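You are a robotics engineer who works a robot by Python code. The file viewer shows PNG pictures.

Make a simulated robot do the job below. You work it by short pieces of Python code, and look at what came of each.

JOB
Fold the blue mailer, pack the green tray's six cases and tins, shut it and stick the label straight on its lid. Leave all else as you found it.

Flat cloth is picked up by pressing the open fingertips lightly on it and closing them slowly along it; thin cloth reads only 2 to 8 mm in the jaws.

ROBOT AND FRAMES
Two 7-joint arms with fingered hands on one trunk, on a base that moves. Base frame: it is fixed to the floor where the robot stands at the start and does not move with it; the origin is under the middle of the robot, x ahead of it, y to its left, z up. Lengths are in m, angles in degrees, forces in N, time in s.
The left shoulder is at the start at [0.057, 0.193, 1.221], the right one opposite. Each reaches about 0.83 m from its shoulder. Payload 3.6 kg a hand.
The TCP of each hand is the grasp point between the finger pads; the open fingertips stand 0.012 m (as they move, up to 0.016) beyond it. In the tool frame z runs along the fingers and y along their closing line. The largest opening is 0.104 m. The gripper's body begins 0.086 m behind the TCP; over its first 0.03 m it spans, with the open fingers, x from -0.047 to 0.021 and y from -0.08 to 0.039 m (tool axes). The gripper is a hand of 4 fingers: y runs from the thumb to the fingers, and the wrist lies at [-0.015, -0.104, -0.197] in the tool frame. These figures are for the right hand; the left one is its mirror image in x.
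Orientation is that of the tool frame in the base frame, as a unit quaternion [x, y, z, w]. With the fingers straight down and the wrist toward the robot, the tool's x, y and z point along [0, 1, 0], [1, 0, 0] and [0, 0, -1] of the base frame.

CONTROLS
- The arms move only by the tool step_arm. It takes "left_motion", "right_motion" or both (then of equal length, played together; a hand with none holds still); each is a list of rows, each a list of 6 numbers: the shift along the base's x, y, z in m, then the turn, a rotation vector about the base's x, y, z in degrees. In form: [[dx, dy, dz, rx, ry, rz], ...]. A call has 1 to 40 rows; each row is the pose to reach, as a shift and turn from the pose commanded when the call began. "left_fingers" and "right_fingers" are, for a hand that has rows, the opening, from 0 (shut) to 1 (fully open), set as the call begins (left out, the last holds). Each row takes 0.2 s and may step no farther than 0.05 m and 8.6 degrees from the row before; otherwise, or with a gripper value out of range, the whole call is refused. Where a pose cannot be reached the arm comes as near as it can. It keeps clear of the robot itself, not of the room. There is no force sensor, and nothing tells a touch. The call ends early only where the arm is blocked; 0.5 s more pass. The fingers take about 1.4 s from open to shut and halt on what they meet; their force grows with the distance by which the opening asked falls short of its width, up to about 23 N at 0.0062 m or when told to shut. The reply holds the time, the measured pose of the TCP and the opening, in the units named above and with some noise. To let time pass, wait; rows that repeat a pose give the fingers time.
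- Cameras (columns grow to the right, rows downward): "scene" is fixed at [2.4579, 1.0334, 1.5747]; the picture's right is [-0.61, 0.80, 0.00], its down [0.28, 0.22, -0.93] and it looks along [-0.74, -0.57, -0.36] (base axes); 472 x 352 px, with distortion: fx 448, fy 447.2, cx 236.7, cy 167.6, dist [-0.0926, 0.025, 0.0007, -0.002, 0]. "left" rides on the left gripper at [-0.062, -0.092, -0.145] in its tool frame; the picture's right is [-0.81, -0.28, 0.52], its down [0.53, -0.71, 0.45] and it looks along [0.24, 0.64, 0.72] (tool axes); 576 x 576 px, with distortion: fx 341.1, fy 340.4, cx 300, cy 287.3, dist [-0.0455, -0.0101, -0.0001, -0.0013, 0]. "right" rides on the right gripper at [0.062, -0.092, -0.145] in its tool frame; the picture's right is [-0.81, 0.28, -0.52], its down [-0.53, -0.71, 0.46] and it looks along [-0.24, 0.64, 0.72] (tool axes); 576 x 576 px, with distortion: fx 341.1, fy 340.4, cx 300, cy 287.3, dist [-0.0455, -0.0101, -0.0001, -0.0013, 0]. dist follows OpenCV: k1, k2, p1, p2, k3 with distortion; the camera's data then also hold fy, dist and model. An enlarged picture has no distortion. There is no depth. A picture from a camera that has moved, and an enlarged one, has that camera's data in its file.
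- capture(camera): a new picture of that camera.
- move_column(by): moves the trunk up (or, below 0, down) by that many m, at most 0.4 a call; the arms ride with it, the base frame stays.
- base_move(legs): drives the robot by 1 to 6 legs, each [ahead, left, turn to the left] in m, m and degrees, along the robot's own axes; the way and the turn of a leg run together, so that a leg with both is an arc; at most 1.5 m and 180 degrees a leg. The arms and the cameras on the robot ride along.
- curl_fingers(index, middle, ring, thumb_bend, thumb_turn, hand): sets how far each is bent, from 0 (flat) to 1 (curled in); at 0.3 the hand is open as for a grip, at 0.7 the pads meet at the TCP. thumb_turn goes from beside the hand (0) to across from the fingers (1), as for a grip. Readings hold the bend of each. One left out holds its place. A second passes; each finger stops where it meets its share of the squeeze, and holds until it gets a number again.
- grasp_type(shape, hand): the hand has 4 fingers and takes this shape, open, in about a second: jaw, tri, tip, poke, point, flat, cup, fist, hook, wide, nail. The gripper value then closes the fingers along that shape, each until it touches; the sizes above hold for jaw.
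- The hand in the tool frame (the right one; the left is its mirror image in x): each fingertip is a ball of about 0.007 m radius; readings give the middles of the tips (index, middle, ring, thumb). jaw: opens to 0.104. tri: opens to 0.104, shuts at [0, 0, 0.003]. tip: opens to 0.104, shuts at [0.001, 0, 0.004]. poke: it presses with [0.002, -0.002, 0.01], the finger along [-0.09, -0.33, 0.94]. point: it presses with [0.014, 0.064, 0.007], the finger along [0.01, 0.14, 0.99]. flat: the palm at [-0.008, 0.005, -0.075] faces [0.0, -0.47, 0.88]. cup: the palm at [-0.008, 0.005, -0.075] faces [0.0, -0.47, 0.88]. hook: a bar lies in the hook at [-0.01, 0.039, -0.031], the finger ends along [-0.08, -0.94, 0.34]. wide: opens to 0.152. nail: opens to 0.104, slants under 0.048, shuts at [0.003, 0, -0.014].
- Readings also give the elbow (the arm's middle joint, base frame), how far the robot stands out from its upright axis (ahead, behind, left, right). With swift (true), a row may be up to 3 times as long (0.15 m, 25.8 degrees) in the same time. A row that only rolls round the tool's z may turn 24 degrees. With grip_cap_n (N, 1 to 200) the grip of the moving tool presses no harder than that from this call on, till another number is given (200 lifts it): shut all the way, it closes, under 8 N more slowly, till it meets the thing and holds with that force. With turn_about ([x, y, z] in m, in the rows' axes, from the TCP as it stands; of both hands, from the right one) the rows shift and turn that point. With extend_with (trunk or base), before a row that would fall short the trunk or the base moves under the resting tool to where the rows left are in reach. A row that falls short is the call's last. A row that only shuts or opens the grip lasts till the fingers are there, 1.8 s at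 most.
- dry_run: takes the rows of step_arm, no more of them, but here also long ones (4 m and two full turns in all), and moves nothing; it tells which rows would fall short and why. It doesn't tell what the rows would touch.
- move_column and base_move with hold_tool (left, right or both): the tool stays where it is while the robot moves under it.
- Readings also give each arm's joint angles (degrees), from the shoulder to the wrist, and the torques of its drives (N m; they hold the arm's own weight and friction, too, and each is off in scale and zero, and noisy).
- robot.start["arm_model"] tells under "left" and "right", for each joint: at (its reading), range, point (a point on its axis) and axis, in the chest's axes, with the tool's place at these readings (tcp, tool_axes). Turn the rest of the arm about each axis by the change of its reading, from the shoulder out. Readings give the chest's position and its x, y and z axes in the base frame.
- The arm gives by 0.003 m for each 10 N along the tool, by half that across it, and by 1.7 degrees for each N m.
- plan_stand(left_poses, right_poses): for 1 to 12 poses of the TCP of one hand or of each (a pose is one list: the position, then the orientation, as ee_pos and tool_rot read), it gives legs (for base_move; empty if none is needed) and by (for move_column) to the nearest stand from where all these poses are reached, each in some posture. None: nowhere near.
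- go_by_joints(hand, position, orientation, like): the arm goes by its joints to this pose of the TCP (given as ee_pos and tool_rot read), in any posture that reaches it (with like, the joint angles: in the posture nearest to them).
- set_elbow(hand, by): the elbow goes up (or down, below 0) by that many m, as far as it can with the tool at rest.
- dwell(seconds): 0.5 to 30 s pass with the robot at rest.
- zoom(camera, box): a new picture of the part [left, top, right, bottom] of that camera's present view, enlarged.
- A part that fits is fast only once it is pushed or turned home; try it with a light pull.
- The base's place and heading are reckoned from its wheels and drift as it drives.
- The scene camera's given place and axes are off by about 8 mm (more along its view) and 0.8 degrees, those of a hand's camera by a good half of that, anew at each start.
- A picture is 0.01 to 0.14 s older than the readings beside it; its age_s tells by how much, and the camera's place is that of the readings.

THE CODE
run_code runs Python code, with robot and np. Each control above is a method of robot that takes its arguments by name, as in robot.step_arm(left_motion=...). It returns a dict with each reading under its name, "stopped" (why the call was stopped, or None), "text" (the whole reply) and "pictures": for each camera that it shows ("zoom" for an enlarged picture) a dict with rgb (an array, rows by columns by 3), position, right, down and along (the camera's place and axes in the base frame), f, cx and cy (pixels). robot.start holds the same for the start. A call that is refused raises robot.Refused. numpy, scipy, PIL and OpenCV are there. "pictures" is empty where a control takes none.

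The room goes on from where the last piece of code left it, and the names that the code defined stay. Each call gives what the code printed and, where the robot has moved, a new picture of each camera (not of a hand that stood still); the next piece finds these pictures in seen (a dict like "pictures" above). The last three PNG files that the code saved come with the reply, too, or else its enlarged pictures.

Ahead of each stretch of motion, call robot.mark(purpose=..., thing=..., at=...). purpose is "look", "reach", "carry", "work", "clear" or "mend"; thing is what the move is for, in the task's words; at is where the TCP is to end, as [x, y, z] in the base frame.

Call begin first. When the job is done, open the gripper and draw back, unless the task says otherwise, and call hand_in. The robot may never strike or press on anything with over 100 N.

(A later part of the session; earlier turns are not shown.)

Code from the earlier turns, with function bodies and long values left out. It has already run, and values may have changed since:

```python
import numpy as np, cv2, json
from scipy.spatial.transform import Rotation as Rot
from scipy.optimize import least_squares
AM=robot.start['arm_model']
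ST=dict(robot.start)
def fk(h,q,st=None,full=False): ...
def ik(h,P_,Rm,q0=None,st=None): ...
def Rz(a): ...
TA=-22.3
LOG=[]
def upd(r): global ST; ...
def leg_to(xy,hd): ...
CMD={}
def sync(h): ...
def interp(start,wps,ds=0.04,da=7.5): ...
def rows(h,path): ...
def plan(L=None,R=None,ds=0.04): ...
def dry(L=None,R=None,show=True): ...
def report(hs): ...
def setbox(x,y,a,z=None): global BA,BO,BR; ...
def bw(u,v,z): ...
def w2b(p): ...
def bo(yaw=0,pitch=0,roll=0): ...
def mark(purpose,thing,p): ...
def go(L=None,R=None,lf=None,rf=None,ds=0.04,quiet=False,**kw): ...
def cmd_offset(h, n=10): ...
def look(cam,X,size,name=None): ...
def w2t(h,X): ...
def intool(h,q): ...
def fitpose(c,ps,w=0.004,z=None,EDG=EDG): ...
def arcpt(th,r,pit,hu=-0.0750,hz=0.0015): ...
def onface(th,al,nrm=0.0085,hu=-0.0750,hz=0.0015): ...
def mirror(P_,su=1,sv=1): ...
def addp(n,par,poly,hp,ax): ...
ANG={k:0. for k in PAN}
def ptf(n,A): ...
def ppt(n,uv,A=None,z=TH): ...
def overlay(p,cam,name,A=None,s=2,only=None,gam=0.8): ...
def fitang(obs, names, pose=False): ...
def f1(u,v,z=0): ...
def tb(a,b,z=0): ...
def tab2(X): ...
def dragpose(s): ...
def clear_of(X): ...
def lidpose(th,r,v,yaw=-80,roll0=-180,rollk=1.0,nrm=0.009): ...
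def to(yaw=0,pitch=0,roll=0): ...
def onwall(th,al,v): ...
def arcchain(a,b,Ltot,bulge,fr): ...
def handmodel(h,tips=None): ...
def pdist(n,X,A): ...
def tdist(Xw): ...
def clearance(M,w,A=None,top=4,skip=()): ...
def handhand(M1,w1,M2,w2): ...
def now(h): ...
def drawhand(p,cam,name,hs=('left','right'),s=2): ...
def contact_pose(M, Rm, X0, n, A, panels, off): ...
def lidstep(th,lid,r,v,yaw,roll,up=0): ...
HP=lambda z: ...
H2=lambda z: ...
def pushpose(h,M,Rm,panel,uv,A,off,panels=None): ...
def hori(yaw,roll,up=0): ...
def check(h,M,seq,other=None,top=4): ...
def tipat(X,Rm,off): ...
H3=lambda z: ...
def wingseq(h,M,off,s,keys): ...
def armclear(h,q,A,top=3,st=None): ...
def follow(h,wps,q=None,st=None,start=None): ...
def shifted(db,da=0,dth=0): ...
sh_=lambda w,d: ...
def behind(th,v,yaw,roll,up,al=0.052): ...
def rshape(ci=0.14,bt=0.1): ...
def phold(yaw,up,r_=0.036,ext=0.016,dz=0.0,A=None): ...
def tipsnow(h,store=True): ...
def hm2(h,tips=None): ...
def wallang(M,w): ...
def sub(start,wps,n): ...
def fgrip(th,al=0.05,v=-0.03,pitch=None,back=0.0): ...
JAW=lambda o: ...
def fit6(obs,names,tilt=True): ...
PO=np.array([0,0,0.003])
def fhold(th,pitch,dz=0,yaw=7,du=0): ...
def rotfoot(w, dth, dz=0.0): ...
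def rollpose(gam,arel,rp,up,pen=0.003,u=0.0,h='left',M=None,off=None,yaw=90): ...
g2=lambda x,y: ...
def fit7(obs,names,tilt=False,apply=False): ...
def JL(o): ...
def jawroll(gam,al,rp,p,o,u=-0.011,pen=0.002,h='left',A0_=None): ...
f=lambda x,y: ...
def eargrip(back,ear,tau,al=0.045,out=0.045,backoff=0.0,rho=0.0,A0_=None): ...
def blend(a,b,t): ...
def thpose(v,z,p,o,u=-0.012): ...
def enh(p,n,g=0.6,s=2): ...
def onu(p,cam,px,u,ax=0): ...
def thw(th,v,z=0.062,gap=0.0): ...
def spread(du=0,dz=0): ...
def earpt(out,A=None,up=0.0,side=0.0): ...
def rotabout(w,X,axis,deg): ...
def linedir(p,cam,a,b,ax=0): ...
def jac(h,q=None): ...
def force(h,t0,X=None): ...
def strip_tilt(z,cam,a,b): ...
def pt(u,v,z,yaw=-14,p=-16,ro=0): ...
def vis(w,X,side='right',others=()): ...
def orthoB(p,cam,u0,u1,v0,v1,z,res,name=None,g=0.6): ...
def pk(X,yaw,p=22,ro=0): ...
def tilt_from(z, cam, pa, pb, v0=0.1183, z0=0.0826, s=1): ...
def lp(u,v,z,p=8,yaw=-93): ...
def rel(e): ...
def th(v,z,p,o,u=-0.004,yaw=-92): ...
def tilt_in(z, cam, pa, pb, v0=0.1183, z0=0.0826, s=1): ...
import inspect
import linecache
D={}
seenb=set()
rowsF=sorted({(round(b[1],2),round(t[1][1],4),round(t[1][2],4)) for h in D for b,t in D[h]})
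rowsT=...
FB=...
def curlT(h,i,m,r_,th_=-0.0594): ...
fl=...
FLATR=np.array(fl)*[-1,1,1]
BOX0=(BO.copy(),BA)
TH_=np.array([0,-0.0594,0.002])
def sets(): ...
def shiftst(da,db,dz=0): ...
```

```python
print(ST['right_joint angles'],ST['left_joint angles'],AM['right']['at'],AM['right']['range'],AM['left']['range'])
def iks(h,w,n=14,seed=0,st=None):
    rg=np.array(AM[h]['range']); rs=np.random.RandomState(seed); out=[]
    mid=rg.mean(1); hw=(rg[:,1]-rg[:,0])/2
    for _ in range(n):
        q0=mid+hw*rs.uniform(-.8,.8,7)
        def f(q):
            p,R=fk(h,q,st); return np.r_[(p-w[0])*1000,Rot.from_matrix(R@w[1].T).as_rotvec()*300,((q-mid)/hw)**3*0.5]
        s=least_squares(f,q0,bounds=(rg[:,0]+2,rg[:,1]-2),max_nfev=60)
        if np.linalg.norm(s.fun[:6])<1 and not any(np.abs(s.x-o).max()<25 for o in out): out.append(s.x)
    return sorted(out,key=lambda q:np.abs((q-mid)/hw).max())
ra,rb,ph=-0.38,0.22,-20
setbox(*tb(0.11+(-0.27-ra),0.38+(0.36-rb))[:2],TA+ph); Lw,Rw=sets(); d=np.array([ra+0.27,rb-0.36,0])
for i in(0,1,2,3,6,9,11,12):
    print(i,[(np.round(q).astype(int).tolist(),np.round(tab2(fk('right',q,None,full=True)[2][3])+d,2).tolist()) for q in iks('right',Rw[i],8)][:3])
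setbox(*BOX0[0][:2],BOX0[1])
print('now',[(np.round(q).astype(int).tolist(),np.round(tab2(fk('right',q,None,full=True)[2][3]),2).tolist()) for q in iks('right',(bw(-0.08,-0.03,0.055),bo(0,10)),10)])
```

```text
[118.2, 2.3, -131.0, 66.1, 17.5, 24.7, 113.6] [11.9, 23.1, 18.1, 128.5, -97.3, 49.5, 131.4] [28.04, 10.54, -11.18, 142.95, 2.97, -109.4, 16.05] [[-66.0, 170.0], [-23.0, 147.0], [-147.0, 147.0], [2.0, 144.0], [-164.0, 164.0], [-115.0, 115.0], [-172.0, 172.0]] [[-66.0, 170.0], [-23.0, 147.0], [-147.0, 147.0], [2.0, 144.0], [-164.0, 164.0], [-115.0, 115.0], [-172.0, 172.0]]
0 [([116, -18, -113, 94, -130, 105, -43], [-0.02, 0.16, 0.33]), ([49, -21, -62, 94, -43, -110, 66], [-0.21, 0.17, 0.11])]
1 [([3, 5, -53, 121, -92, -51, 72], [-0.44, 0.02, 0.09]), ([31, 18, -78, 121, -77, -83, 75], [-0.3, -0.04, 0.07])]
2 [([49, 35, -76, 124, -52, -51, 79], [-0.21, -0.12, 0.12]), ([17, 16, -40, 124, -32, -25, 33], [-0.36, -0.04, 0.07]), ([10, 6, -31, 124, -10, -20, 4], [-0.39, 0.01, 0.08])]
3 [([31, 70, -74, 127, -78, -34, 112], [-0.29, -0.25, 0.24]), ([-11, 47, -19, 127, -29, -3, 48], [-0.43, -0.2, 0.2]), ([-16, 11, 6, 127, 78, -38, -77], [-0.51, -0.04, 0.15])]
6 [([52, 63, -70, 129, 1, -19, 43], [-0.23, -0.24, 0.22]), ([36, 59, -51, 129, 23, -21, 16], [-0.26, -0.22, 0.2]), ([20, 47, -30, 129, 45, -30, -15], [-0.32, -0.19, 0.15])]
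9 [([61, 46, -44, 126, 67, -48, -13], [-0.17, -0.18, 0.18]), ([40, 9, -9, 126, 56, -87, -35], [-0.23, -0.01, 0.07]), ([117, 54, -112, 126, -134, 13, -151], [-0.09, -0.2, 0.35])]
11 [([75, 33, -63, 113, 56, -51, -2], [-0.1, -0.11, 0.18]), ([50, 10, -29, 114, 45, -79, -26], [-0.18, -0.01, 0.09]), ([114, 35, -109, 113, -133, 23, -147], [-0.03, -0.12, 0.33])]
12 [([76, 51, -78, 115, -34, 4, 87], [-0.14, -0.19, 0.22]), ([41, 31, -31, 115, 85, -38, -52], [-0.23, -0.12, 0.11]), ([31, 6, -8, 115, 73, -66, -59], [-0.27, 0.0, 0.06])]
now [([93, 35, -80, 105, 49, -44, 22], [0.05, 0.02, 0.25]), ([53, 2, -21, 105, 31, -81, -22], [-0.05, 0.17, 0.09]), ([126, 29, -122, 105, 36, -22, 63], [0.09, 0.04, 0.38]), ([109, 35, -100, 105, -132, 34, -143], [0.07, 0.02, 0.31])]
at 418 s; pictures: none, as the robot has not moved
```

```python
def stand(ra,rb,psi):
    # state dict as if the robot stood at table (ra,rb) with heading psi relative to the table
    x,y,hd=ST['robot x, y, heading']; P1=tb(ra,rb); Rr=Rz(TA+psi-hd); c=np.array(ST['chest position'])
    c1=Rr@(c-[x,y,0])+[P1[0],P1[1],0]
    return {'chest position':c1,'chest axes':(Rr@np.array(ST['chest axes']).T).T}
print(tab2([*ST['robot x, y, heading'][:2],0]),ST['robot x, y, heading'][2]-TA)
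def follow2(h,W,q,st,start=None):
    rg=np.array(AM[h]['range']); mid=rg.mean(1); hw=(rg[:,1]-rg[:,0])/2; out=[]; cur=start or W[0]; q=np.array(q,float)
    for w in W:
        for p in interp(cur,[w],0.06,15):
            q0=q.copy()
            def f(q):
                pp,R=fk(h,q,st); return np.r_[(pp-p[0])*1000,Rot.from_matrix(R@p[1].T).as_rotvec()*300,((q-mid)/hw)**5*0.3,(q-q0)*0.004]
            s=least_squares(f,np.clip(q0,rg[:,0]+2.1,rg[:,1]-2.1),bounds=(rg[:,0]+2,rg[:,1]-2)); q=s.x
        cur=w; out.append((q.copy(),np.linalg.norm(s.fun[:6])))
    return out
for (ra,rb,psi),(a0,b0,ph) in[((-0.38,0.26,-15),(0.085,0.34,-12)),((-0.38,0.30,-20),(0.085,0.34,-12))]:
    st=stand(ra,rb,psi); setbox(*tb(a0,b0)[:2],TA+ph); Lw,Rw=sets(); print(ra,rb,psi)
    for h,W,q0 in(('left',Lw,[70,25,-20,90,-80,95,120]),('right',Rw,[60,0,-60,100,0,-90,40])):
        for w,(q,e) in zip(W,follow2(h,W,q0,st)):
            P_=fk(h,q,st,full=True)[2]
            print('  ',h[0],np.round(q).astype(int).tolist(),round(e,1),'wrist',np.round(tab2(P_[5]),2).tolist(),'elbow',np.round(tab2(P_[3]),2).tolist())
setbox(*BOX0[0][:2],BOX0[1])
```

```text
[-0.2694  0.3561 -0.7405] 1.3000000000000007
-0.38 0.26 -15
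   l [53, 47, -4, 113, -78, 83, 136] 0.0 wrist [0.11, 0.48, 0.33] elbow [-0.1, 0.62, 0.18]
   l [46, 36, -22, 109, -96, 65, 129] 0.0 wrist [0.09, 0.39, 0.19] elbow [-0.12, 0.57, 0.13]
   l [47, 38, -23, 105, -87, 71, 118] 0.0 wrist [0.1, 0.4, 0.18] elbow [-0.12, 0.58, 0.14]
   l [46, 52, -23, 104, -86, 74, 114] 0.0 wrist [0.11, 0.48, 0.19] elbow [-0.12, 0.64, 0.19]
   l [45, 42, -25, 103, -80, 67, 110] 0.0 wrist [0.1, 0.42, 0.16] elbow [-0.13, 0.6, 0.15]
   r [44, -12, -70, 112, -36, -103, 52] 0.0 wrist [-0.14, 0.34, 0.23] elbow [-0.26, 0.13, 0.08]
   r [34, 37, -77, 131, -66, -58, 79] 0.0 wrist [-0.26, 0.15, 0.11] elbow [-0.38, -0.11, 0.11]
   r [58, 42, -78, 121, -45, -23, 83] 0.0 wrist [-0.14, 0.09, 0.11] elbow [-0.29, -0.15, 0.15]
   r [25, 63, -40, 111, -40, 20, 74] 0.0 wrist [-0.19, -0.11, 0.07] elbow [-0.42, -0.2, 0.22]
   r [43, 66, -54, 115, -54, 19, 94] 0.0 wrist [-0.16, -0.1, 0.1] elbow [-0.39, -0.22, 0.23]
   r [56, 62, -64, 115, -68, 21, 110] 0.0 wrist [-0.12, -0.07, 0.12] elbow [-0.35, -0.22, 0.23]
   r [64, 57, -68, 111, -75, 27, 117] 0.0 wrist [-0.08, -0.06, 0.13] elbow [-0.31, -0.21, 0.22]
   r [69, 51, -69, 106, -74, 34, 116] 0.0 wrist [-0.05, -0.04, 0.13] elbow [-0.28, -0.2, 0.21]
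   r [71, 50, -71, 107, -77, 32, 121] 0.0 wrist [-0.04, -0.03, 0.14] elbow [-0.27, -0.19, 0.21]
   r [89, 44, -72, 108, -71, 45, 129] 0.0 wrist [0.02, 0.0, 0.25] elbow [-0.21, -0.18, 0.25]
   r [85, 38, -73, 104, -70, 39, 124] 0.0 wrist [0.02, 0.03, 0.21] elbow [-0.2, -0.16, 0.22]
   r [93, 29, -81, 102, -90, 44, 147] 0.0 wrist [0.04, 0.09, 0.23] elbow [-0.15, -0.13, 0.24]
   r [67, 35, -56, 97, -57, 46, 102] 0.0 wrist [0.02, 0.0, 0.15] elbow [-0.24, -0.14, 0.16]
-0.38 0.3 -20
   l [49, 45, 0, 118, -82, 82, 141] 0.0 wrist [0.11, 0.48, 0.33] elbow [-0.08, 0.63, 0.17]
   l [43, 32, -18, 111, -102, 66, 133] 0.0 wrist [0.09, 0.39, 0.19] elbow [-0.11, 0.58, 0.12]
   l [43, 35, -18, 108, -93, 71, 122] 0.0 wrist [0.1, 0.4, 0.18] elbow [-0.11, 0.59, 0.13]
   l [40, 50, -16, 108, -90, 73, 119] 0.0 wrist [0.11, 0.48, 0.19] elbow [-0.11, 0.66, 0.18]
   l [41, 39, -20, 105, -85, 66, 115] 0.0 wrist [0.1, 0.42, 0.16] elbow [-0.11, 0.62, 0.13]
   r [44, -8, -69, 115, -33, -101, 49] 0.0 wrist [-0.14, 0.34, 0.23] elbow [-0.28, 0.14, 0.08]
   r [35, 42, -72, 132, -63, -50, 80] 0.0 wrist [-0.26, 0.15, 0.11] elbow [-0.42, -0.08, 0.12]
   r [60, 44, -76, 119, -44, -14, 84] 0.0 wrist [-0.14, 0.09, 0.11] elbow [-0.33, -0.13, 0.16]
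   r [39, 64, -50, 104, -36, 27, 72] 0.0 wrist [-0.19, -0.11, 0.07] elbow [-0.43, -0.17, 0.22]
   r [53, 64, -60, 109, -47, 27, 88] 0.0 wrist [-0.16, -0.1, 0.1] elbow [-0.4, -0.18, 0.23]
   r [63, 60, -67, 108, -58, 29, 101] 0.0 wrist [-0.12, -0.07, 0.12] elbow [-0.37, -0.18, 0.23]
   r [71, 54, -71, 105, -64, 33, 107] 0.0 wrist [-0.08, -0.06, 0.13] elbow [-0.33, -0.17, 0.22]
   r [75, 49, -73, 100, -64, 39, 107] 0.0 wrist [-0.05, -0.04, 0.13] elbow [-0.3, -0.16, 0.22]
   r [76, 48, -75, 101, -67, 37, 110] 0.0 wrist [-0.04, -0.03, 0.14] elbow [-0.29, -0.16, 0.22]
   r [93, 41, -75, 102, -63, 49, 120] 0.0 wrist [0.02, 0.0, 0.25] elbow [-0.23, -0.15, 0.26]
   r [88, 36, -75, 98, -62, 44, 115] 0.0 wrist [0.02, 0.03, 0.21] elbow [-0.22, -0.13, 0.23]
   r [98, 28, -86, 98, -79, 43, 136] 0.0 wrist [0.04, 0.09, 0.23] elbow [-0.17, -0.11, 0.26]
   r [74, 34, -62, 91, -49, 50, 96] 0.0 wrist [0.02, 0.0, 0.15] elbow [-0.25, -0.11, 0.18]
at 418 s; pictures: none, as the robot has not moved
```

```python
setbox(*bw(0,0.002,0)[:2],BA)
RW=[pk(bw(0.02,0.06,0.042),13,10,35),pk(bw(0.012,0.005,0.08),4,13,22),(bw(-0.045,-0.035,0.122),bo(0,14,4)),(bw(-0.08,-0.04,0.122),bo(0,12,0))]
M=hm2('right')
for w in interp(CMD['right'],RW,0.02): print(np.round(w2b(w[0]),3),clearance(M,w,ANG,2))
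print([ (np.round(q).astype(int).tolist(),round(e,1)) for q,e,a in follow('right',RW)])
t=dry(R=RW)
if t.startswith('every'):
    mark('reach','blue mailer front wall',bw(-0.081,-0.04,0.055))
    go(R=[RW[0]+(0.015,),RW[1]+(0.025,),RW[2]+(0.03,),RW[3]+(0.03,)])
    upd(robot.grasp_type(shape='jaw',hand='right'))
    pr=robot.capture(camera='right')['pictures']['right']; pl=robot.capture(camera='left')['pictures']['left']
    overlay(pr,'right','r.png'); overlay(pl,'left','l.png')
```

```text
[0.02  0.07  0.037] [(11.3, 'back', 'middle2'), (11.9, 'lid', 'middle2')]
[0.02  0.056 0.044] [(10.1, 'lid', 'middle2'), (10.2, 'back', 'middle2')]
[0.018 0.043 0.053] [(15.7, 'lid', 'middle2'), (16.6, 'back', 'middle3')]
[0.016 0.029 0.063] [(21.3, 'lid', 'middle3'), (25.3, 'back', 'middle3')]
[0.014 0.015 0.073] [(26.4, 'lid', 'middle3'), (35.3, 'back', 'ring3')]
[0.011 0.002 0.082] [(31.5, 'lid', 'middle3'), (44.9, 'back', 'middle4')]
[-0.003 -0.007  0.092] [(44.4, 'front', 'thumb4'), (47.3, 'lid', 'middle3')]
[-0.017 -0.017  0.102] [(46.3, 'front', 'thumb4'), (63.0, 'lid', 'middle3')]
[-0.031 -0.026  0.112] [(49.5, 'front', 'thumb5'), (78.7, 'lid', 'middle3')]
[-0.045 -0.035  0.122] [(46.3, 'front', 'indexT'), (89.6, 'efR', 'ring6')]
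[-0.062 -0.038  0.122] [(35.0, 'front', 'indexT'), (84.1, 'efR', 'indexT')]
[-0.08  -0.04   0.122] [(29.1, 'front', 'indexT'), (79.3, 'efR', 'indexT')]
[([120, 1, -133, 59, 16, 35, 116], np.float64(0.0)), ([130, 11, -132, 78, 15, 13, 112], np.float64(0.0)), ([143, 20, -136, 102, 11, -9, 108], np.float64(0.0)), ([148, 22, -140, 109, 11, -13, 106], np.float64(0.0))]
every row is in reach
right t 421.5 box [-0.0797 -0.0398  0.1216] err mm [ 0.3  0.2 -0.4] deg [ 0.2 -0.1  0.1] open 0.0 bend [0.71, 0.93, 0.95, 1.0, 1.0]
   q [147.6, 22.0, -140.5, 109.3, 8.9, -13.3, 108.2] tau [16.85, 0.25, 5.44, -1.86, -0.17, -0.28, 0.01]
   tips [[0.0019, 0.0001, 0.0031], [-0.0092, -0.0031, -0.0472], [-0.0246, -0.0072, -0.0553], [0.006, -0.0042, -0.0411]]
at 423 s; pictures: scene, right, r.png, l.png
```

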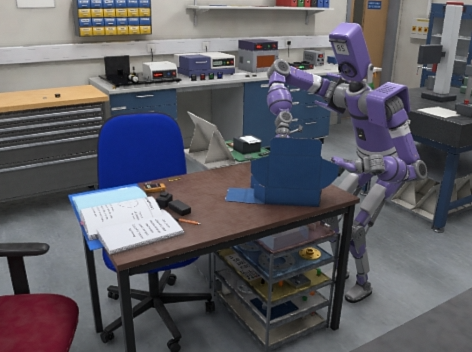

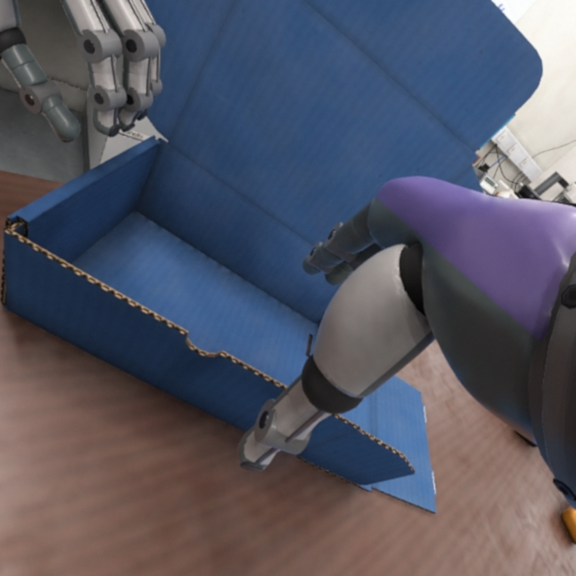

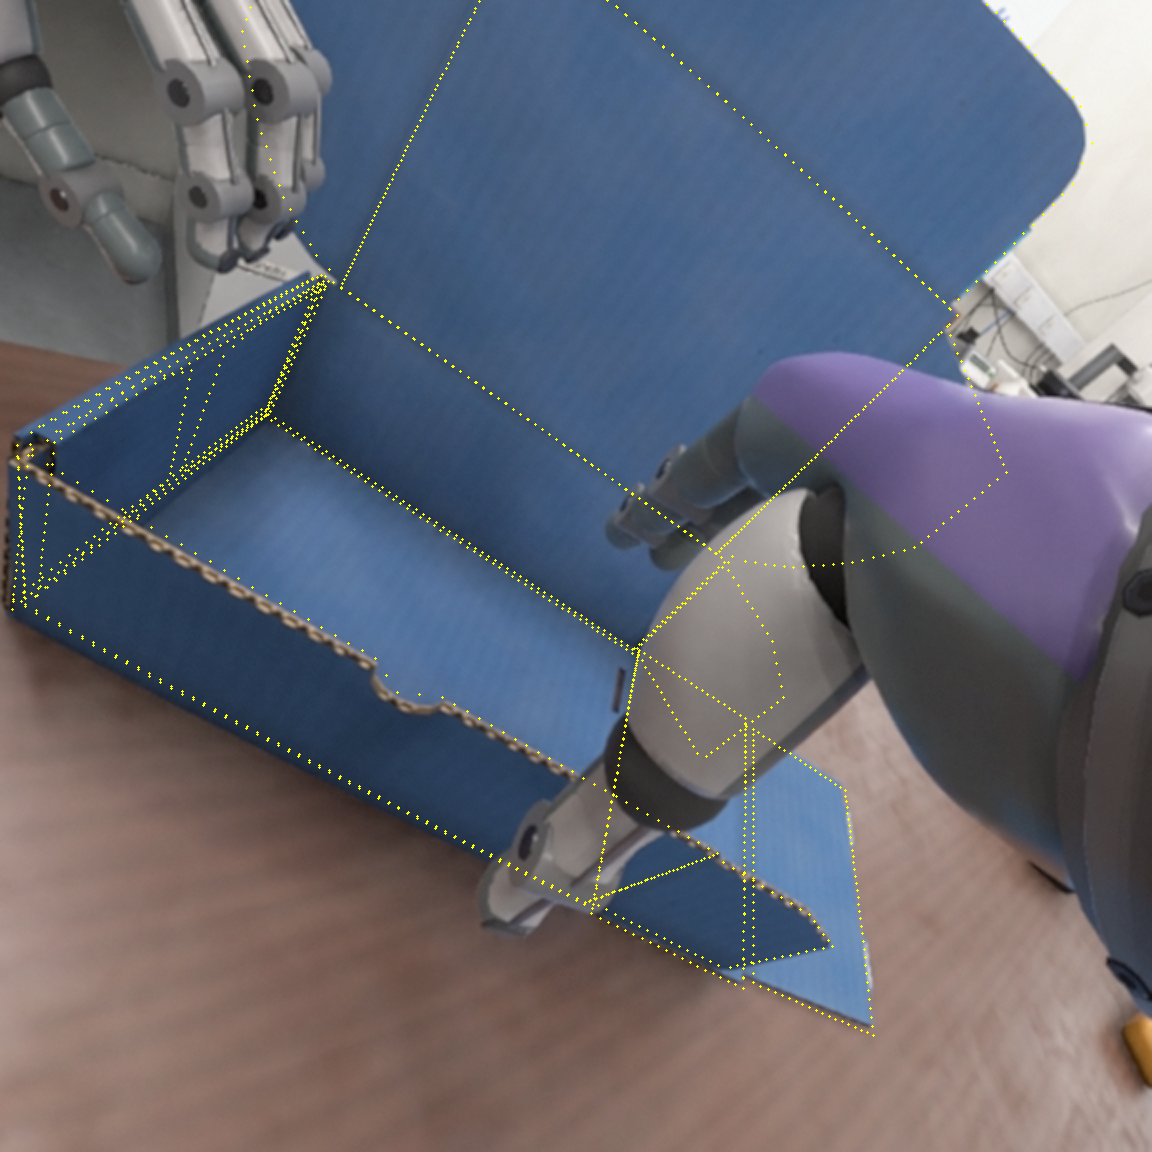

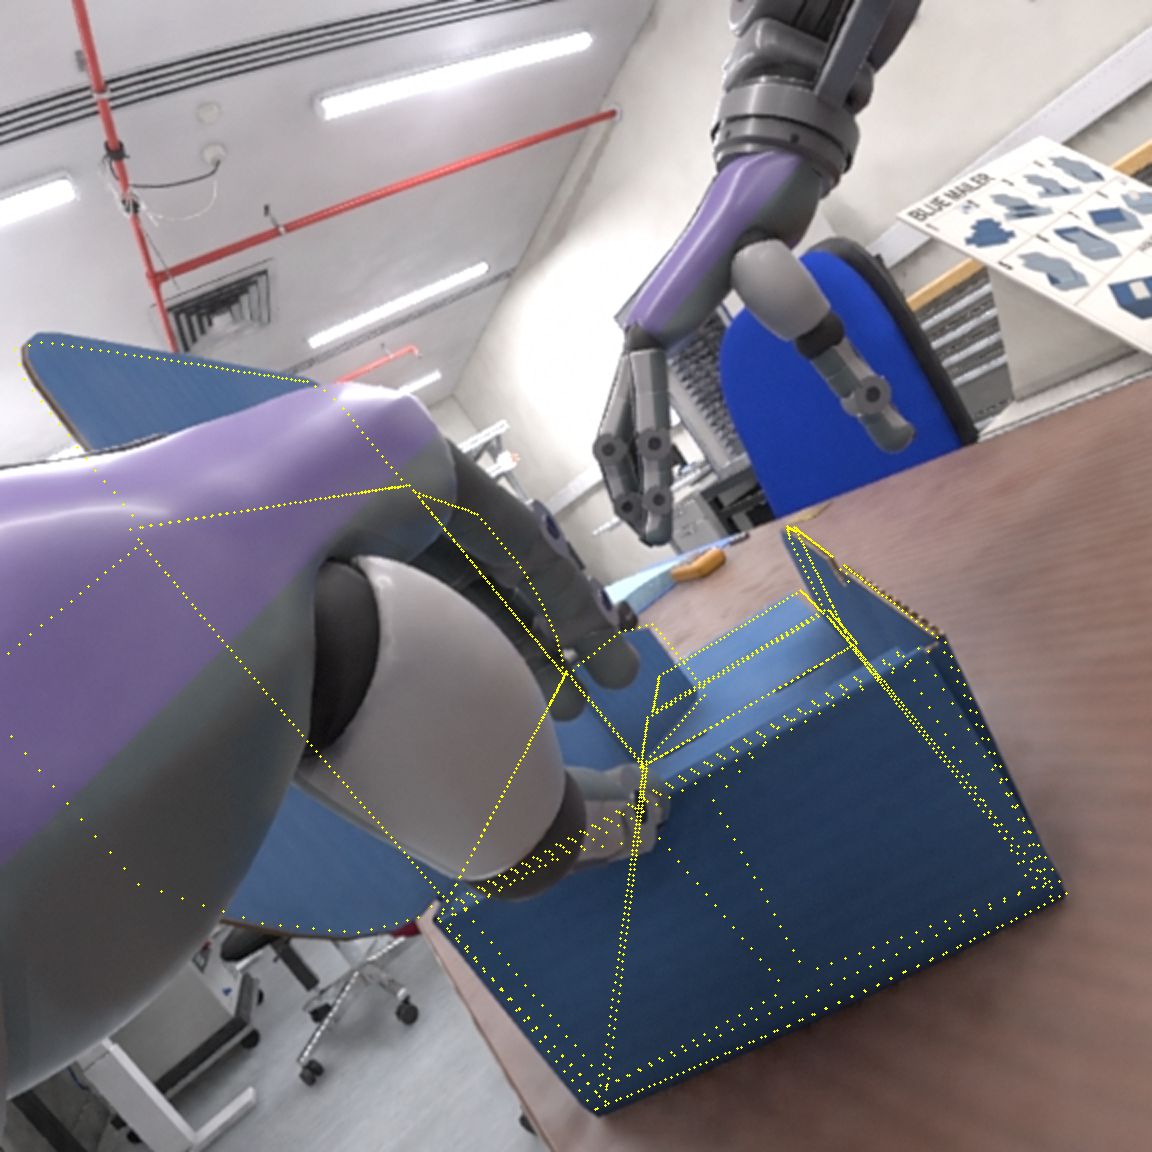

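```python
PR0=pr; PL0=pl
leg=leg_to(tb(-0.38,0.27),TA-15); print(leg)
st=stand(-0.38,0.27,-15)
for h in('left','right'):
    q,e,a=ik(h,*CMD[h],ST[h+'_joint angles'],st); print(h,np.round(q),e,a)
mark('reach','blue mailer front wall',bw(-0.081,-0.04,0.055))
r=upd(robot.base_move(legs=[leg],hold_tool='both')); print(r['text'][:300]); report(['left','right'])
print(ST['robot x, y, heading'],ST['right_elbow'] if 'right_elbow' in ST else '')
pr=robot.capture(camera='right')['pictures']['right']; pl=robot.capture(camera='left')['pictures']['left']
overlay(pr,'right','r.png'); overlay(pl,'left','l.png')
```

```text
[-0.099898018881904, -0.09902995917219015, -16.299999999999997]
left [ 14.  29.  43. 105. -80.  58. 119.] 0.0011944769855288509 0.00025855311755236
right [109. -15. -84.  42.  89. -40. -19.] 0.017323201529408732 0.002874097215929992
time: 426.1
left_ee_pos: [0.7992, 0.2408, 0.8525]
left_tool_rot: [0.899, 0.239, 0.092, 0.356]
left_opening: 0.0207
left_shape: jaw
left_bend: [0.62, 0.62, 0.62, 0.62, 1.0]
left_fingertips: [[-0.0054, 0.0167, 0.0041], [0.0108, 0.0164, 0.0035], [0.0276, 0.0183, -0.0001], [0.0002, -0.0183, 0.0033]]
lef
left t 426.1 box [-0.0021  0.135   0.112 ] err mm [3.9 1.  0.4] deg [-0.1  0.3  0.3] open 0.0207 bend [0.62, 0.62, 0.62, 0.62, 1.0]
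   q [12.8, 29.3, 37.7, 109.1, -80.4, 54.0, 120.2] tau [2.01, 9.07, 4.47, 4.95, 0.72, -0.51, 0.07]
   tips [[-0.0054, 0.0167, 0.0041], [0.0108, 0.0164, 0.0035], [0.0276, 0.0183, -0.0001], [0.0002, -0.0183, 0.0033]]
right t 426.1 box [-0.0765 -0.0401  0.122 ] err mm [ 3.5 -0.1  0. ] deg [ 0.1 -0.3  0. ] open 0.1027 bend [0.32, 0.3, 0.3, 0.3, 0.97]
   q [138.2, -16.2, -142.8, 60.9, 19.8, 12.2, 112.7] tau [18.93, 2.9, 4.03, -4.43, 0.08, -0.41, 0.01]
   tips [[0.0059, 0.0546, 0.0036], [-0.012, 0.0586, 0.0029], [-0.028, 0.0587, 0.0016], [0.0004, -0.06, 0.0021]]
[0.2163, 0.1909, -34.2] [0.468, -0.0916, 1.1794]
at 426 s; pictures: scene, right, r.png, l.png
```

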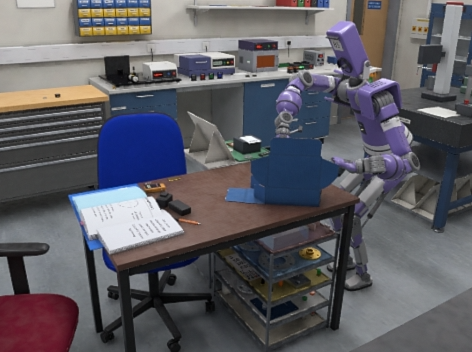

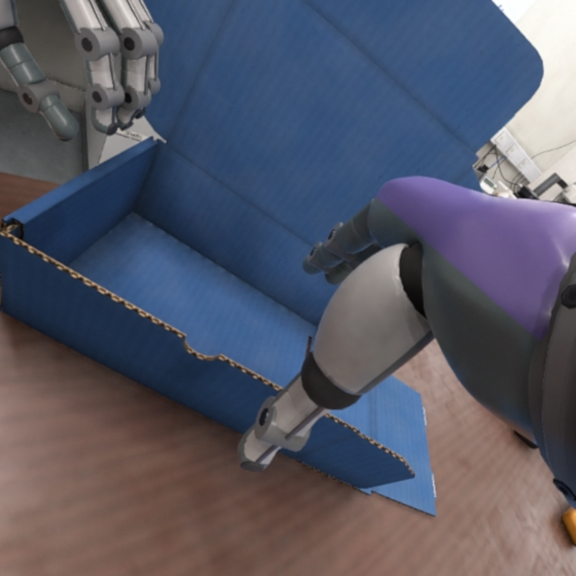

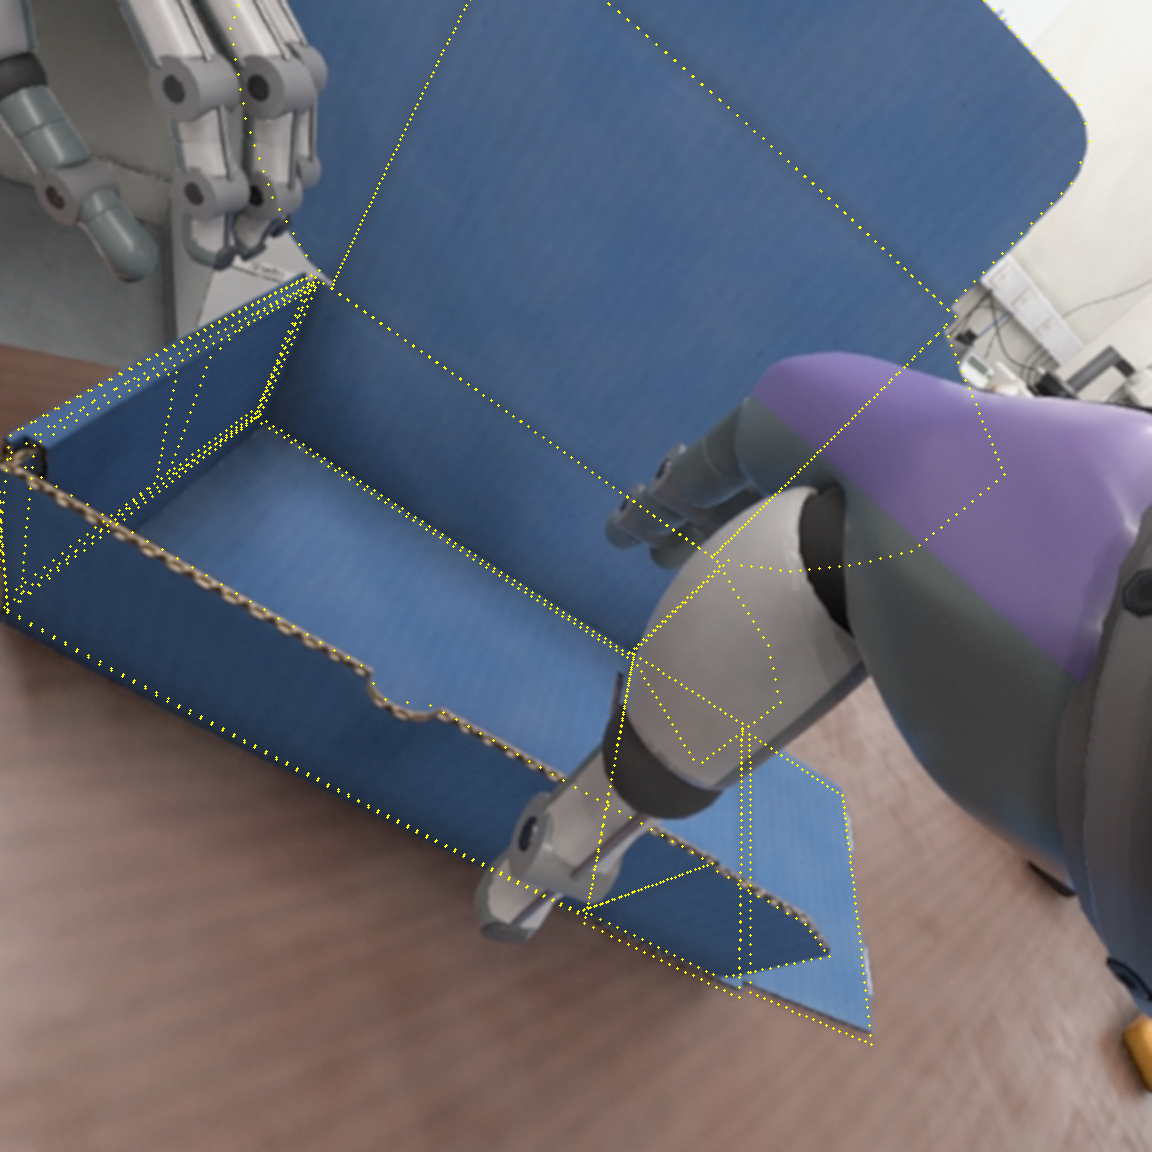

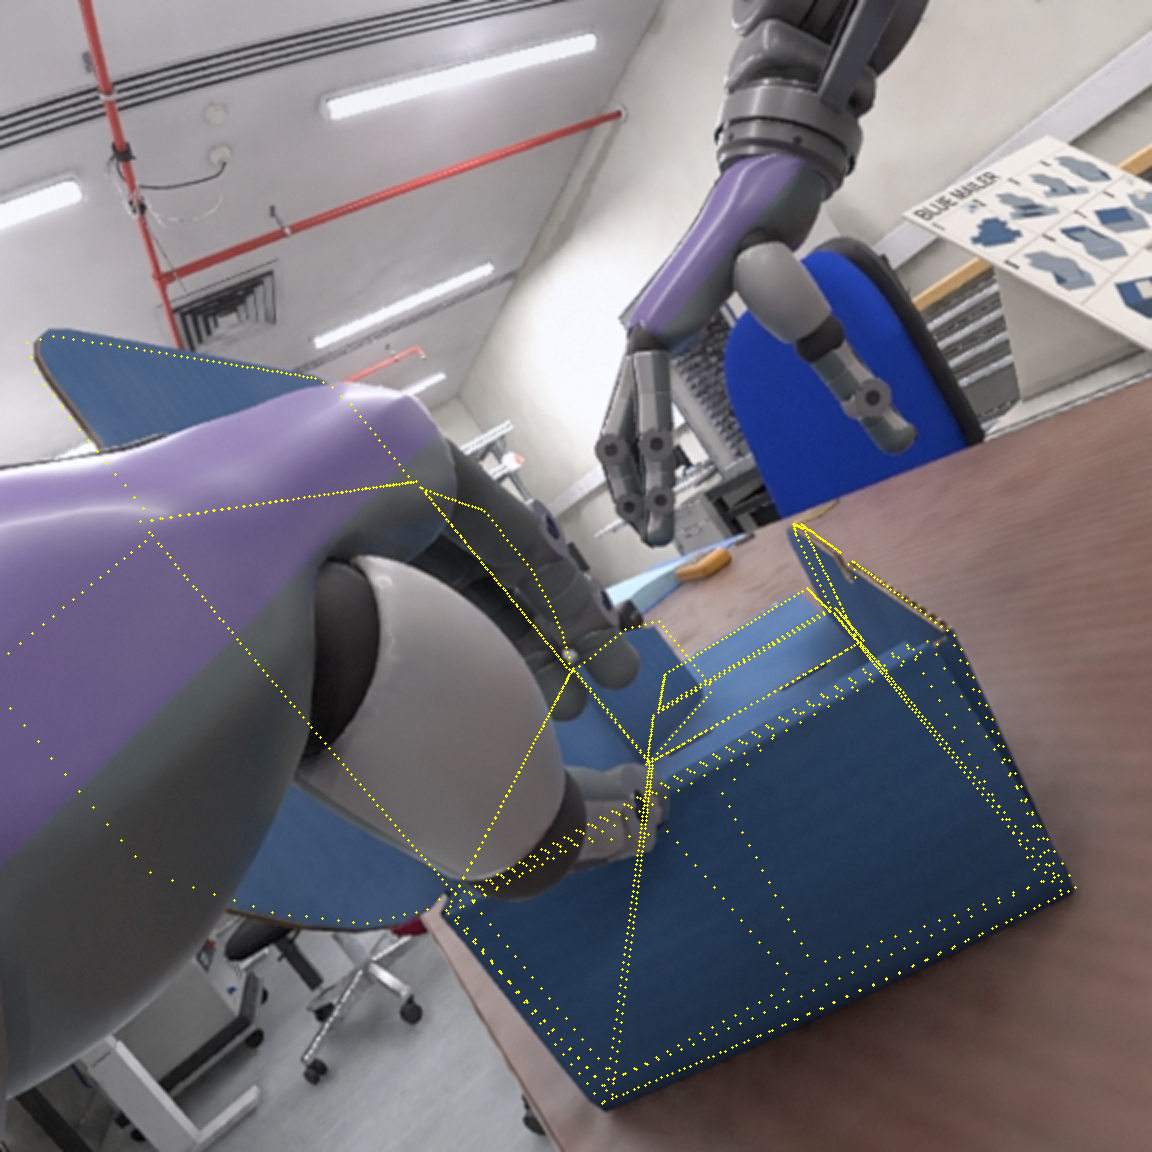

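```python
sync('left'); sync('right')
print(tab2([*ST['robot x, y, heading'][:2],0]),ST['robot x, y, heading'][2]-TA)
BOX0=(BO.copy(),BA)
GF=(bw(-0.0815,-0.04,0.055),bo(0,12))
def inbox(w): return (w2b(w[0]),BR.T@w[1])
def boxpath(a1,b1,ph1,n=6):
    T0_=tab2(BO); p0=BA-TA; out=[]
    for t in np.linspace(0,1,n+1)[1:]:
        out.append((tb(T0_[0]+(a1-T0_[0])*t,T0_[1]+(b1-T0_[1])*t),TA+p0+(ph1-p0)*t))
    return out
def onbox(B,wb): return (np.array([B[0][0],B[0][1],BO[2]])+Rz(B[1])@wb[0],Rz(B[1])@wb[1])
BP=boxpath(0.085,0.36,-12)
RD=[onbox(B,inbox(GF)) for B in BP]
print([(np.round(q).astype(int).tolist(),round(e,1)) for q,e,a in follow('right',[GF]+RD)])
t=dry(R=[GF]+RD)
for q in iks('right',CMD['right'],12): print(np.round(q),np.round(tab2(fk('right',q,None,full=True)[2][3]),3))
```

```text
[-0.3596  0.2921 -0.7405] -11.900000000000002
[([128, -16, -142, 56, 17, 9, 108], np.float64(0.0)), ([134, -10, -138, 81, 19, -15, 111], np.float64(0.0)), ([136, -8, -135, 97, 22, -35, 117], np.float64(0.0)), ([136, -9, -133, 108, 26, -54, 124], np.float64(0.0)), ([135, -12, -130, 115, 33, -70, 132], np.float64(0.0)), ([133, -17, -127, 118, 41, -84, 141], np.float64(0.0)), ([129, -21, -124, 119, 49, -97, 150], np.float64(0.0))]
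every row is in reach
[104.  -3. -77.  61.  72. -44.  -5.] [-0.021  0.067  0.289]
[ 88. -12. -47.  61.  48. -61. -18.] [-0.049  0.112  0.226]
[ 134.  -11. -133.   61.  -22.   12.  145.] [-0.012  0.103  0.423]
[  95.   -7.  -61.   61. -121.   53.  169.] [-0.034  0.086  0.252]
at 426 s; pictures: scene
```

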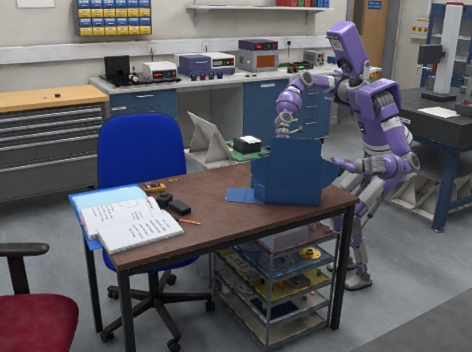

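```python
for a0,b0,ph in[(0.085,0.36,-12),(0.085,0.34,-10)]:
    setbox(*BOX0[0][:2],BOX0[1]); BP=boxpath(a0,b0,ph); RD=[onbox(B,inbox(GF)) for B in BP]
    setbox(*BP[-1][0][:2],BP[-1][1]); Lw,Rw=sets()
    for q0 in([95,-7,-61,61,58,-53,-12],[88,-12,-47,61,48,-61,-18]):
        print(a0,b0,ph,q0)
        for (q,e,a),w in zip(follow('right',[GF]+RD+Rw[1:],q=q0),[GF]+RD+Rw[1:]):
            P_=fk('right',q,None,full=True)[2]
            print('   ',np.round(q).astype(int).tolist(),round(e,1),'wrist',np.round(tab2(P_[5]),2).tolist(),'elbow',np.round(tab2(P_[3]),2).tolist())
        break
setbox(*BOX0[0][:2],BOX0[1])
```

```text
0.085 0.36 -12 [95, -7, -61, 61, 58, -53, -12]
    [89, -7, -62, 56, 58, -47, -17] 0.0 wrist [0.18, 0.27, 0.23] elbow [-0.05, 0.09, 0.22]
    [80, 0, -62, 81, 34, -55, 11] 0.0 wrist [0.11, 0.27, 0.23] elbow [-0.08, 0.06, 0.18]
    [71, 3, -62, 97, 17, -67, 27] 0.0 wrist [0.05, 0.28, 0.23] elbow [-0.11, 0.05, 0.15]
    [64, 3, -64, 108, 2, -78, 39] 0.0 wrist [-0.01, 0.29, 0.23] elbow [-0.15, 0.05, 0.12]
    [58, 2, -67, 115, -11, -90, 48] 0.0 wrist [-0.06, 0.31, 0.23] elbow [-0.17, 0.07, 0.1]
    [53, -1, -72, 118, -23, -101, 55] 0.0 wrist [-0.11, 0.33, 0.23] elbow [-0.2, 0.09, 0.09]
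    [48, -4, -77, 119, -35, -111, 61] 0.0 wrist [-0.15, 0.35, 0.23] elbow [-0.22, 0.11, 0.08]
    [50, 41, -100, 133, -70, -78, 88] 0.0 wrist [-0.26, 0.17, 0.11] elbow [-0.28, -0.11, 0.14]
    [72, 48, -98, 126, -60, -37, 102] 0.0 wrist [-0.14, 0.11, 0.11] elbow [-0.22, -0.15, 0.2]
    [86, 74, -121, 113, -127, -27, 170] 0.0 wrist [-0.19, -0.09, 0.07] elbow [-0.31, -0.22, 0.3]
    [108, 71, -138, 119, -122, -22, 170] 0.0 wrist [-0.16, -0.08, 0.1] elbow [-0.27, -0.22, 0.33]
    [115, 63, -141, 119, -117, -18, 170] 0.0 wrist [-0.12, -0.05, 0.12] elbow [-0.23, -0.21, 0.34]
    [121, 54, -145, 117, -112, -18, 170] 1.4 wrist [-0.08, -0.03, 0.13] elbow [-0.18, -0.19, 0.35]
    [123, 47, -145, 115, -109, -17, 170] 7.8 wrist [-0.06, -0.01, 0.14] elbow [-0.15, -0.18, 0.36]
    [123, 45, -145, 115, -107, -18, 170] 4.2 wrist [-0.05, -0.0, 0.14] elbow [-0.13, -0.17, 0.36]
    [143, 37, -145, 125, -95, -12, 170] 23.9 wrist [-0.02, 0.05, 0.25] elbow [-0.11, -0.14, 0.45]
    [136, 30, -145, 119, -95, -22, 170] 17.3 wrist [-0.01, 0.06, 0.21] elbow [-0.08, -0.11, 0.42]
    [122, 32, -120, 111, -71, 13, 146] 0.0 wrist [0.04, 0.11, 0.23] elbow [-0.08, -0.11, 0.37]
    [76, 47, -73, 105, -37, 33, 88] 0.0 wrist [0.02, 0.02, 0.15] elbow [-0.2, -0.16, 0.22]
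0.085 0.34 -10 [95, -7, -61, 61, 58, -53, -12]
    [89, -7, -62, 56, 58, -47, -17] 0.0 wrist [0.18, 0.27, 0.23] elbow [-0.05, 0.09, 0.22]
    [80, 1, -62, 81, 35, -55, 10] 0.0 wrist [0.11, 0.26, 0.23] elbow [-0.08, 0.05, 0.18]
    [71, 4, -62, 97, 18, -66, 26] 0.0 wrist [0.05, 0.27, 0.23] elbow [-0.11, 0.04, 0.15]
    [64, 5, -63, 109, 4, -77, 38] 0.0 wrist [-0.01, 0.28, 0.23] elbow [-0.15, 0.04, 0.12]
    [58, 5, -66, 117, -9, -88, 46] 0.0 wrist [-0.06, 0.29, 0.23] elbow [-0.18, 0.05, 0.1]
    [53, 3, -70, 122, -21, -99, 53] 0.0 wrist [-0.11, 0.31, 0.23] elbow [-0.2, 0.07, 0.09]
    [48, 1, -75, 124, -33, -109, 59] 0.0 wrist [-0.15, 0.32, 0.23] elbow [-0.22, 0.09, 0.08]
    [47, 48, -94, 135, -70, -69, 91] 0.0 wrist [-0.25, 0.14, 0.11] elbow [-0.31, -0.14, 0.16]
    [67, 53, -91, 125, -65, -28, 107] 0.0 wrist [-0.13, 0.08, 0.11] elbow [-0.25, -0.17, 0.2]
    [107, 69, -145, 109, -122, -35, 170] 4.3 wrist [-0.18, -0.11, 0.07] elbow [-0.27, -0.22, 0.32]
    [114, 69, -145, 116, -121, -25, 170] 10.0 wrist [-0.15, -0.09, 0.1] elbow [-0.26, -0.22, 0.34]
    [118, 63, -145, 118, -118, -20, 170] 10.7 wrist [-0.12, -0.06, 0.12] elbow [-0.22, -0.21, 0.34]
    [121, 55, -145, 116, -114, -18, 170] 12.8 wrist [-0.08, -0.04, 0.13] elbow [-0.19, -0.2, 0.35]
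    [123, 49, -145, 115, -112, -17, 170] 18.4 wrist [-0.06, -0.02, 0.14] elbow [-0.15, -0.18, 0.36]
    [124, 47, -145, 115, -110, -17, 170] 14.5 wrist [-0.05, -0.01, 0.14] elbow [-0.14, -0.17, 0.36]
    [143, 40, -145, 125, -98, -11, 170] 34.2 wrist [-0.03, 0.04, 0.25] elbow [-0.12, -0.15, 0.45]
    [136, 33, -145, 119, -98, -20, 170] 26.3 wrist [-0.01, 0.05, 0.21] elbow [-0.09, -0.13, 0.42]
    [136, 26, -138, 115, -90, -3, 170] 14.2 wrist [0.02, 0.1, 0.23] elbow [-0.07, -0.09, 0.43]
    [127, 36, -145, 115, -107, -37, 170] 33.2 wrist [-0.03, 0.03, 0.15] elbow [-0.1, -0.14, 0.38]
at 426 s; pictures: none, as the robot has not moved
```

```python
mark('reach','blue mailer front wall',bw(-0.081,-0.04,0.055))
r=upd(robot.set_elbow(hand='right',by=-0.21)); print(r['text'].split('\n')[-3:]); report(['right']); print(tab2(ST['right_elbow']))
GF=(bw(-0.0815,-0.04,0.054),bo(0,17))
BP=boxpath(0.085,0.35,-11); RD=[onbox(B,inbox(GF)) for B in BP]
print([(np.round(q).astype(int).tolist(),round(e,1)) for q,e,a in follow('right',[GF]+RD)])
t=dry(R=[GF]+RD)
if t.startswith('every'):
    go(R=[(bw(-0.083,-0.04,0.09),bo(0,15),0.016),GF+(0.012,)],rf=0.35,quiet=True)
    go(R=[GF],rf=0.0,grip_cap_n=200)
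    pr=robot.capture(camera='right')['pictures']['right']; overlay(pr,'right','r.png')
```

```text
['stands out: [0.642, 0.274, 0.543, 0.26]', 'chest position: [0.2666, 0.1528, 1.1275]', 'chest axes: [[0.7033, -0.4789, -0.5254], [0.5628, 0.8266, -0.0001], [0.4343, -0.2956, 0.8509]]']
right t 427.9 box [-0.0766 -0.0404  0.1223] err mm [-0.1 -0.3  0.3] deg [ 0.  -0.  -0.2] open 0.1027 bend [0.32, 0.3, 0.3, 0.3, 0.97]
   q [128.0, -6.9, -119.8, 61.2, -59.5, 18.0, 169.3] tau [18.94, 0.77, 5.75, -2.63, 0.1, -0.96, -0.02]
   tips [[0.0059, 0.0546, 0.0036], [-0.012, 0.0586, 0.0029], [-0.028, 0.0587, 0.0016], [0.0004, -0.06, 0.0021]]
[-0.01    0.0827  0.3971]
[([118, -5, -121, 60, -63, 8, 164], np.float64(0.0)), ([136, -13, -145, 84, -13, -20, 149], np.float64(0.0)), ([141, -14, -145, 99, 5, -38, 143], np.float64(0.0)), ([144, -18, -143, 110, 17, -54, 146], np.float64(0.0)), ([143, -21, -139, 117, 29, -69, 148], np.float64(0.0)), ([136, -21, -132, 121, 38, -86, 149], np.float64(0.0)), ([126, -21, -126, 121, 44, -103, 151], np.float64(0.0))]
every row is in reach
right t 432.1 box [-0.082  -0.0384  0.0537] err mm [-0.5  1.6 -0.3] deg [0.1 0.1 0.1] open 0.0 bend [0.7, 0.7, 0.71, 0.69, 1.0]
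   q [114.6, -3.7, -114.5, 59.8, -75.6, 11.8, 170.8] tau [18.97, -0.72, 6.35, -1.07, 0.0, -1.04, 0.08]
   tips [[0.0034, 0.0064, 0.0034], [-0.0119, 0.0047, 0.0038], [-0.0274, 0.0071, -0.0008], [0.0004, -0.007, 0.0021]]
at 432 s; pictures: scene, right, r.png
```

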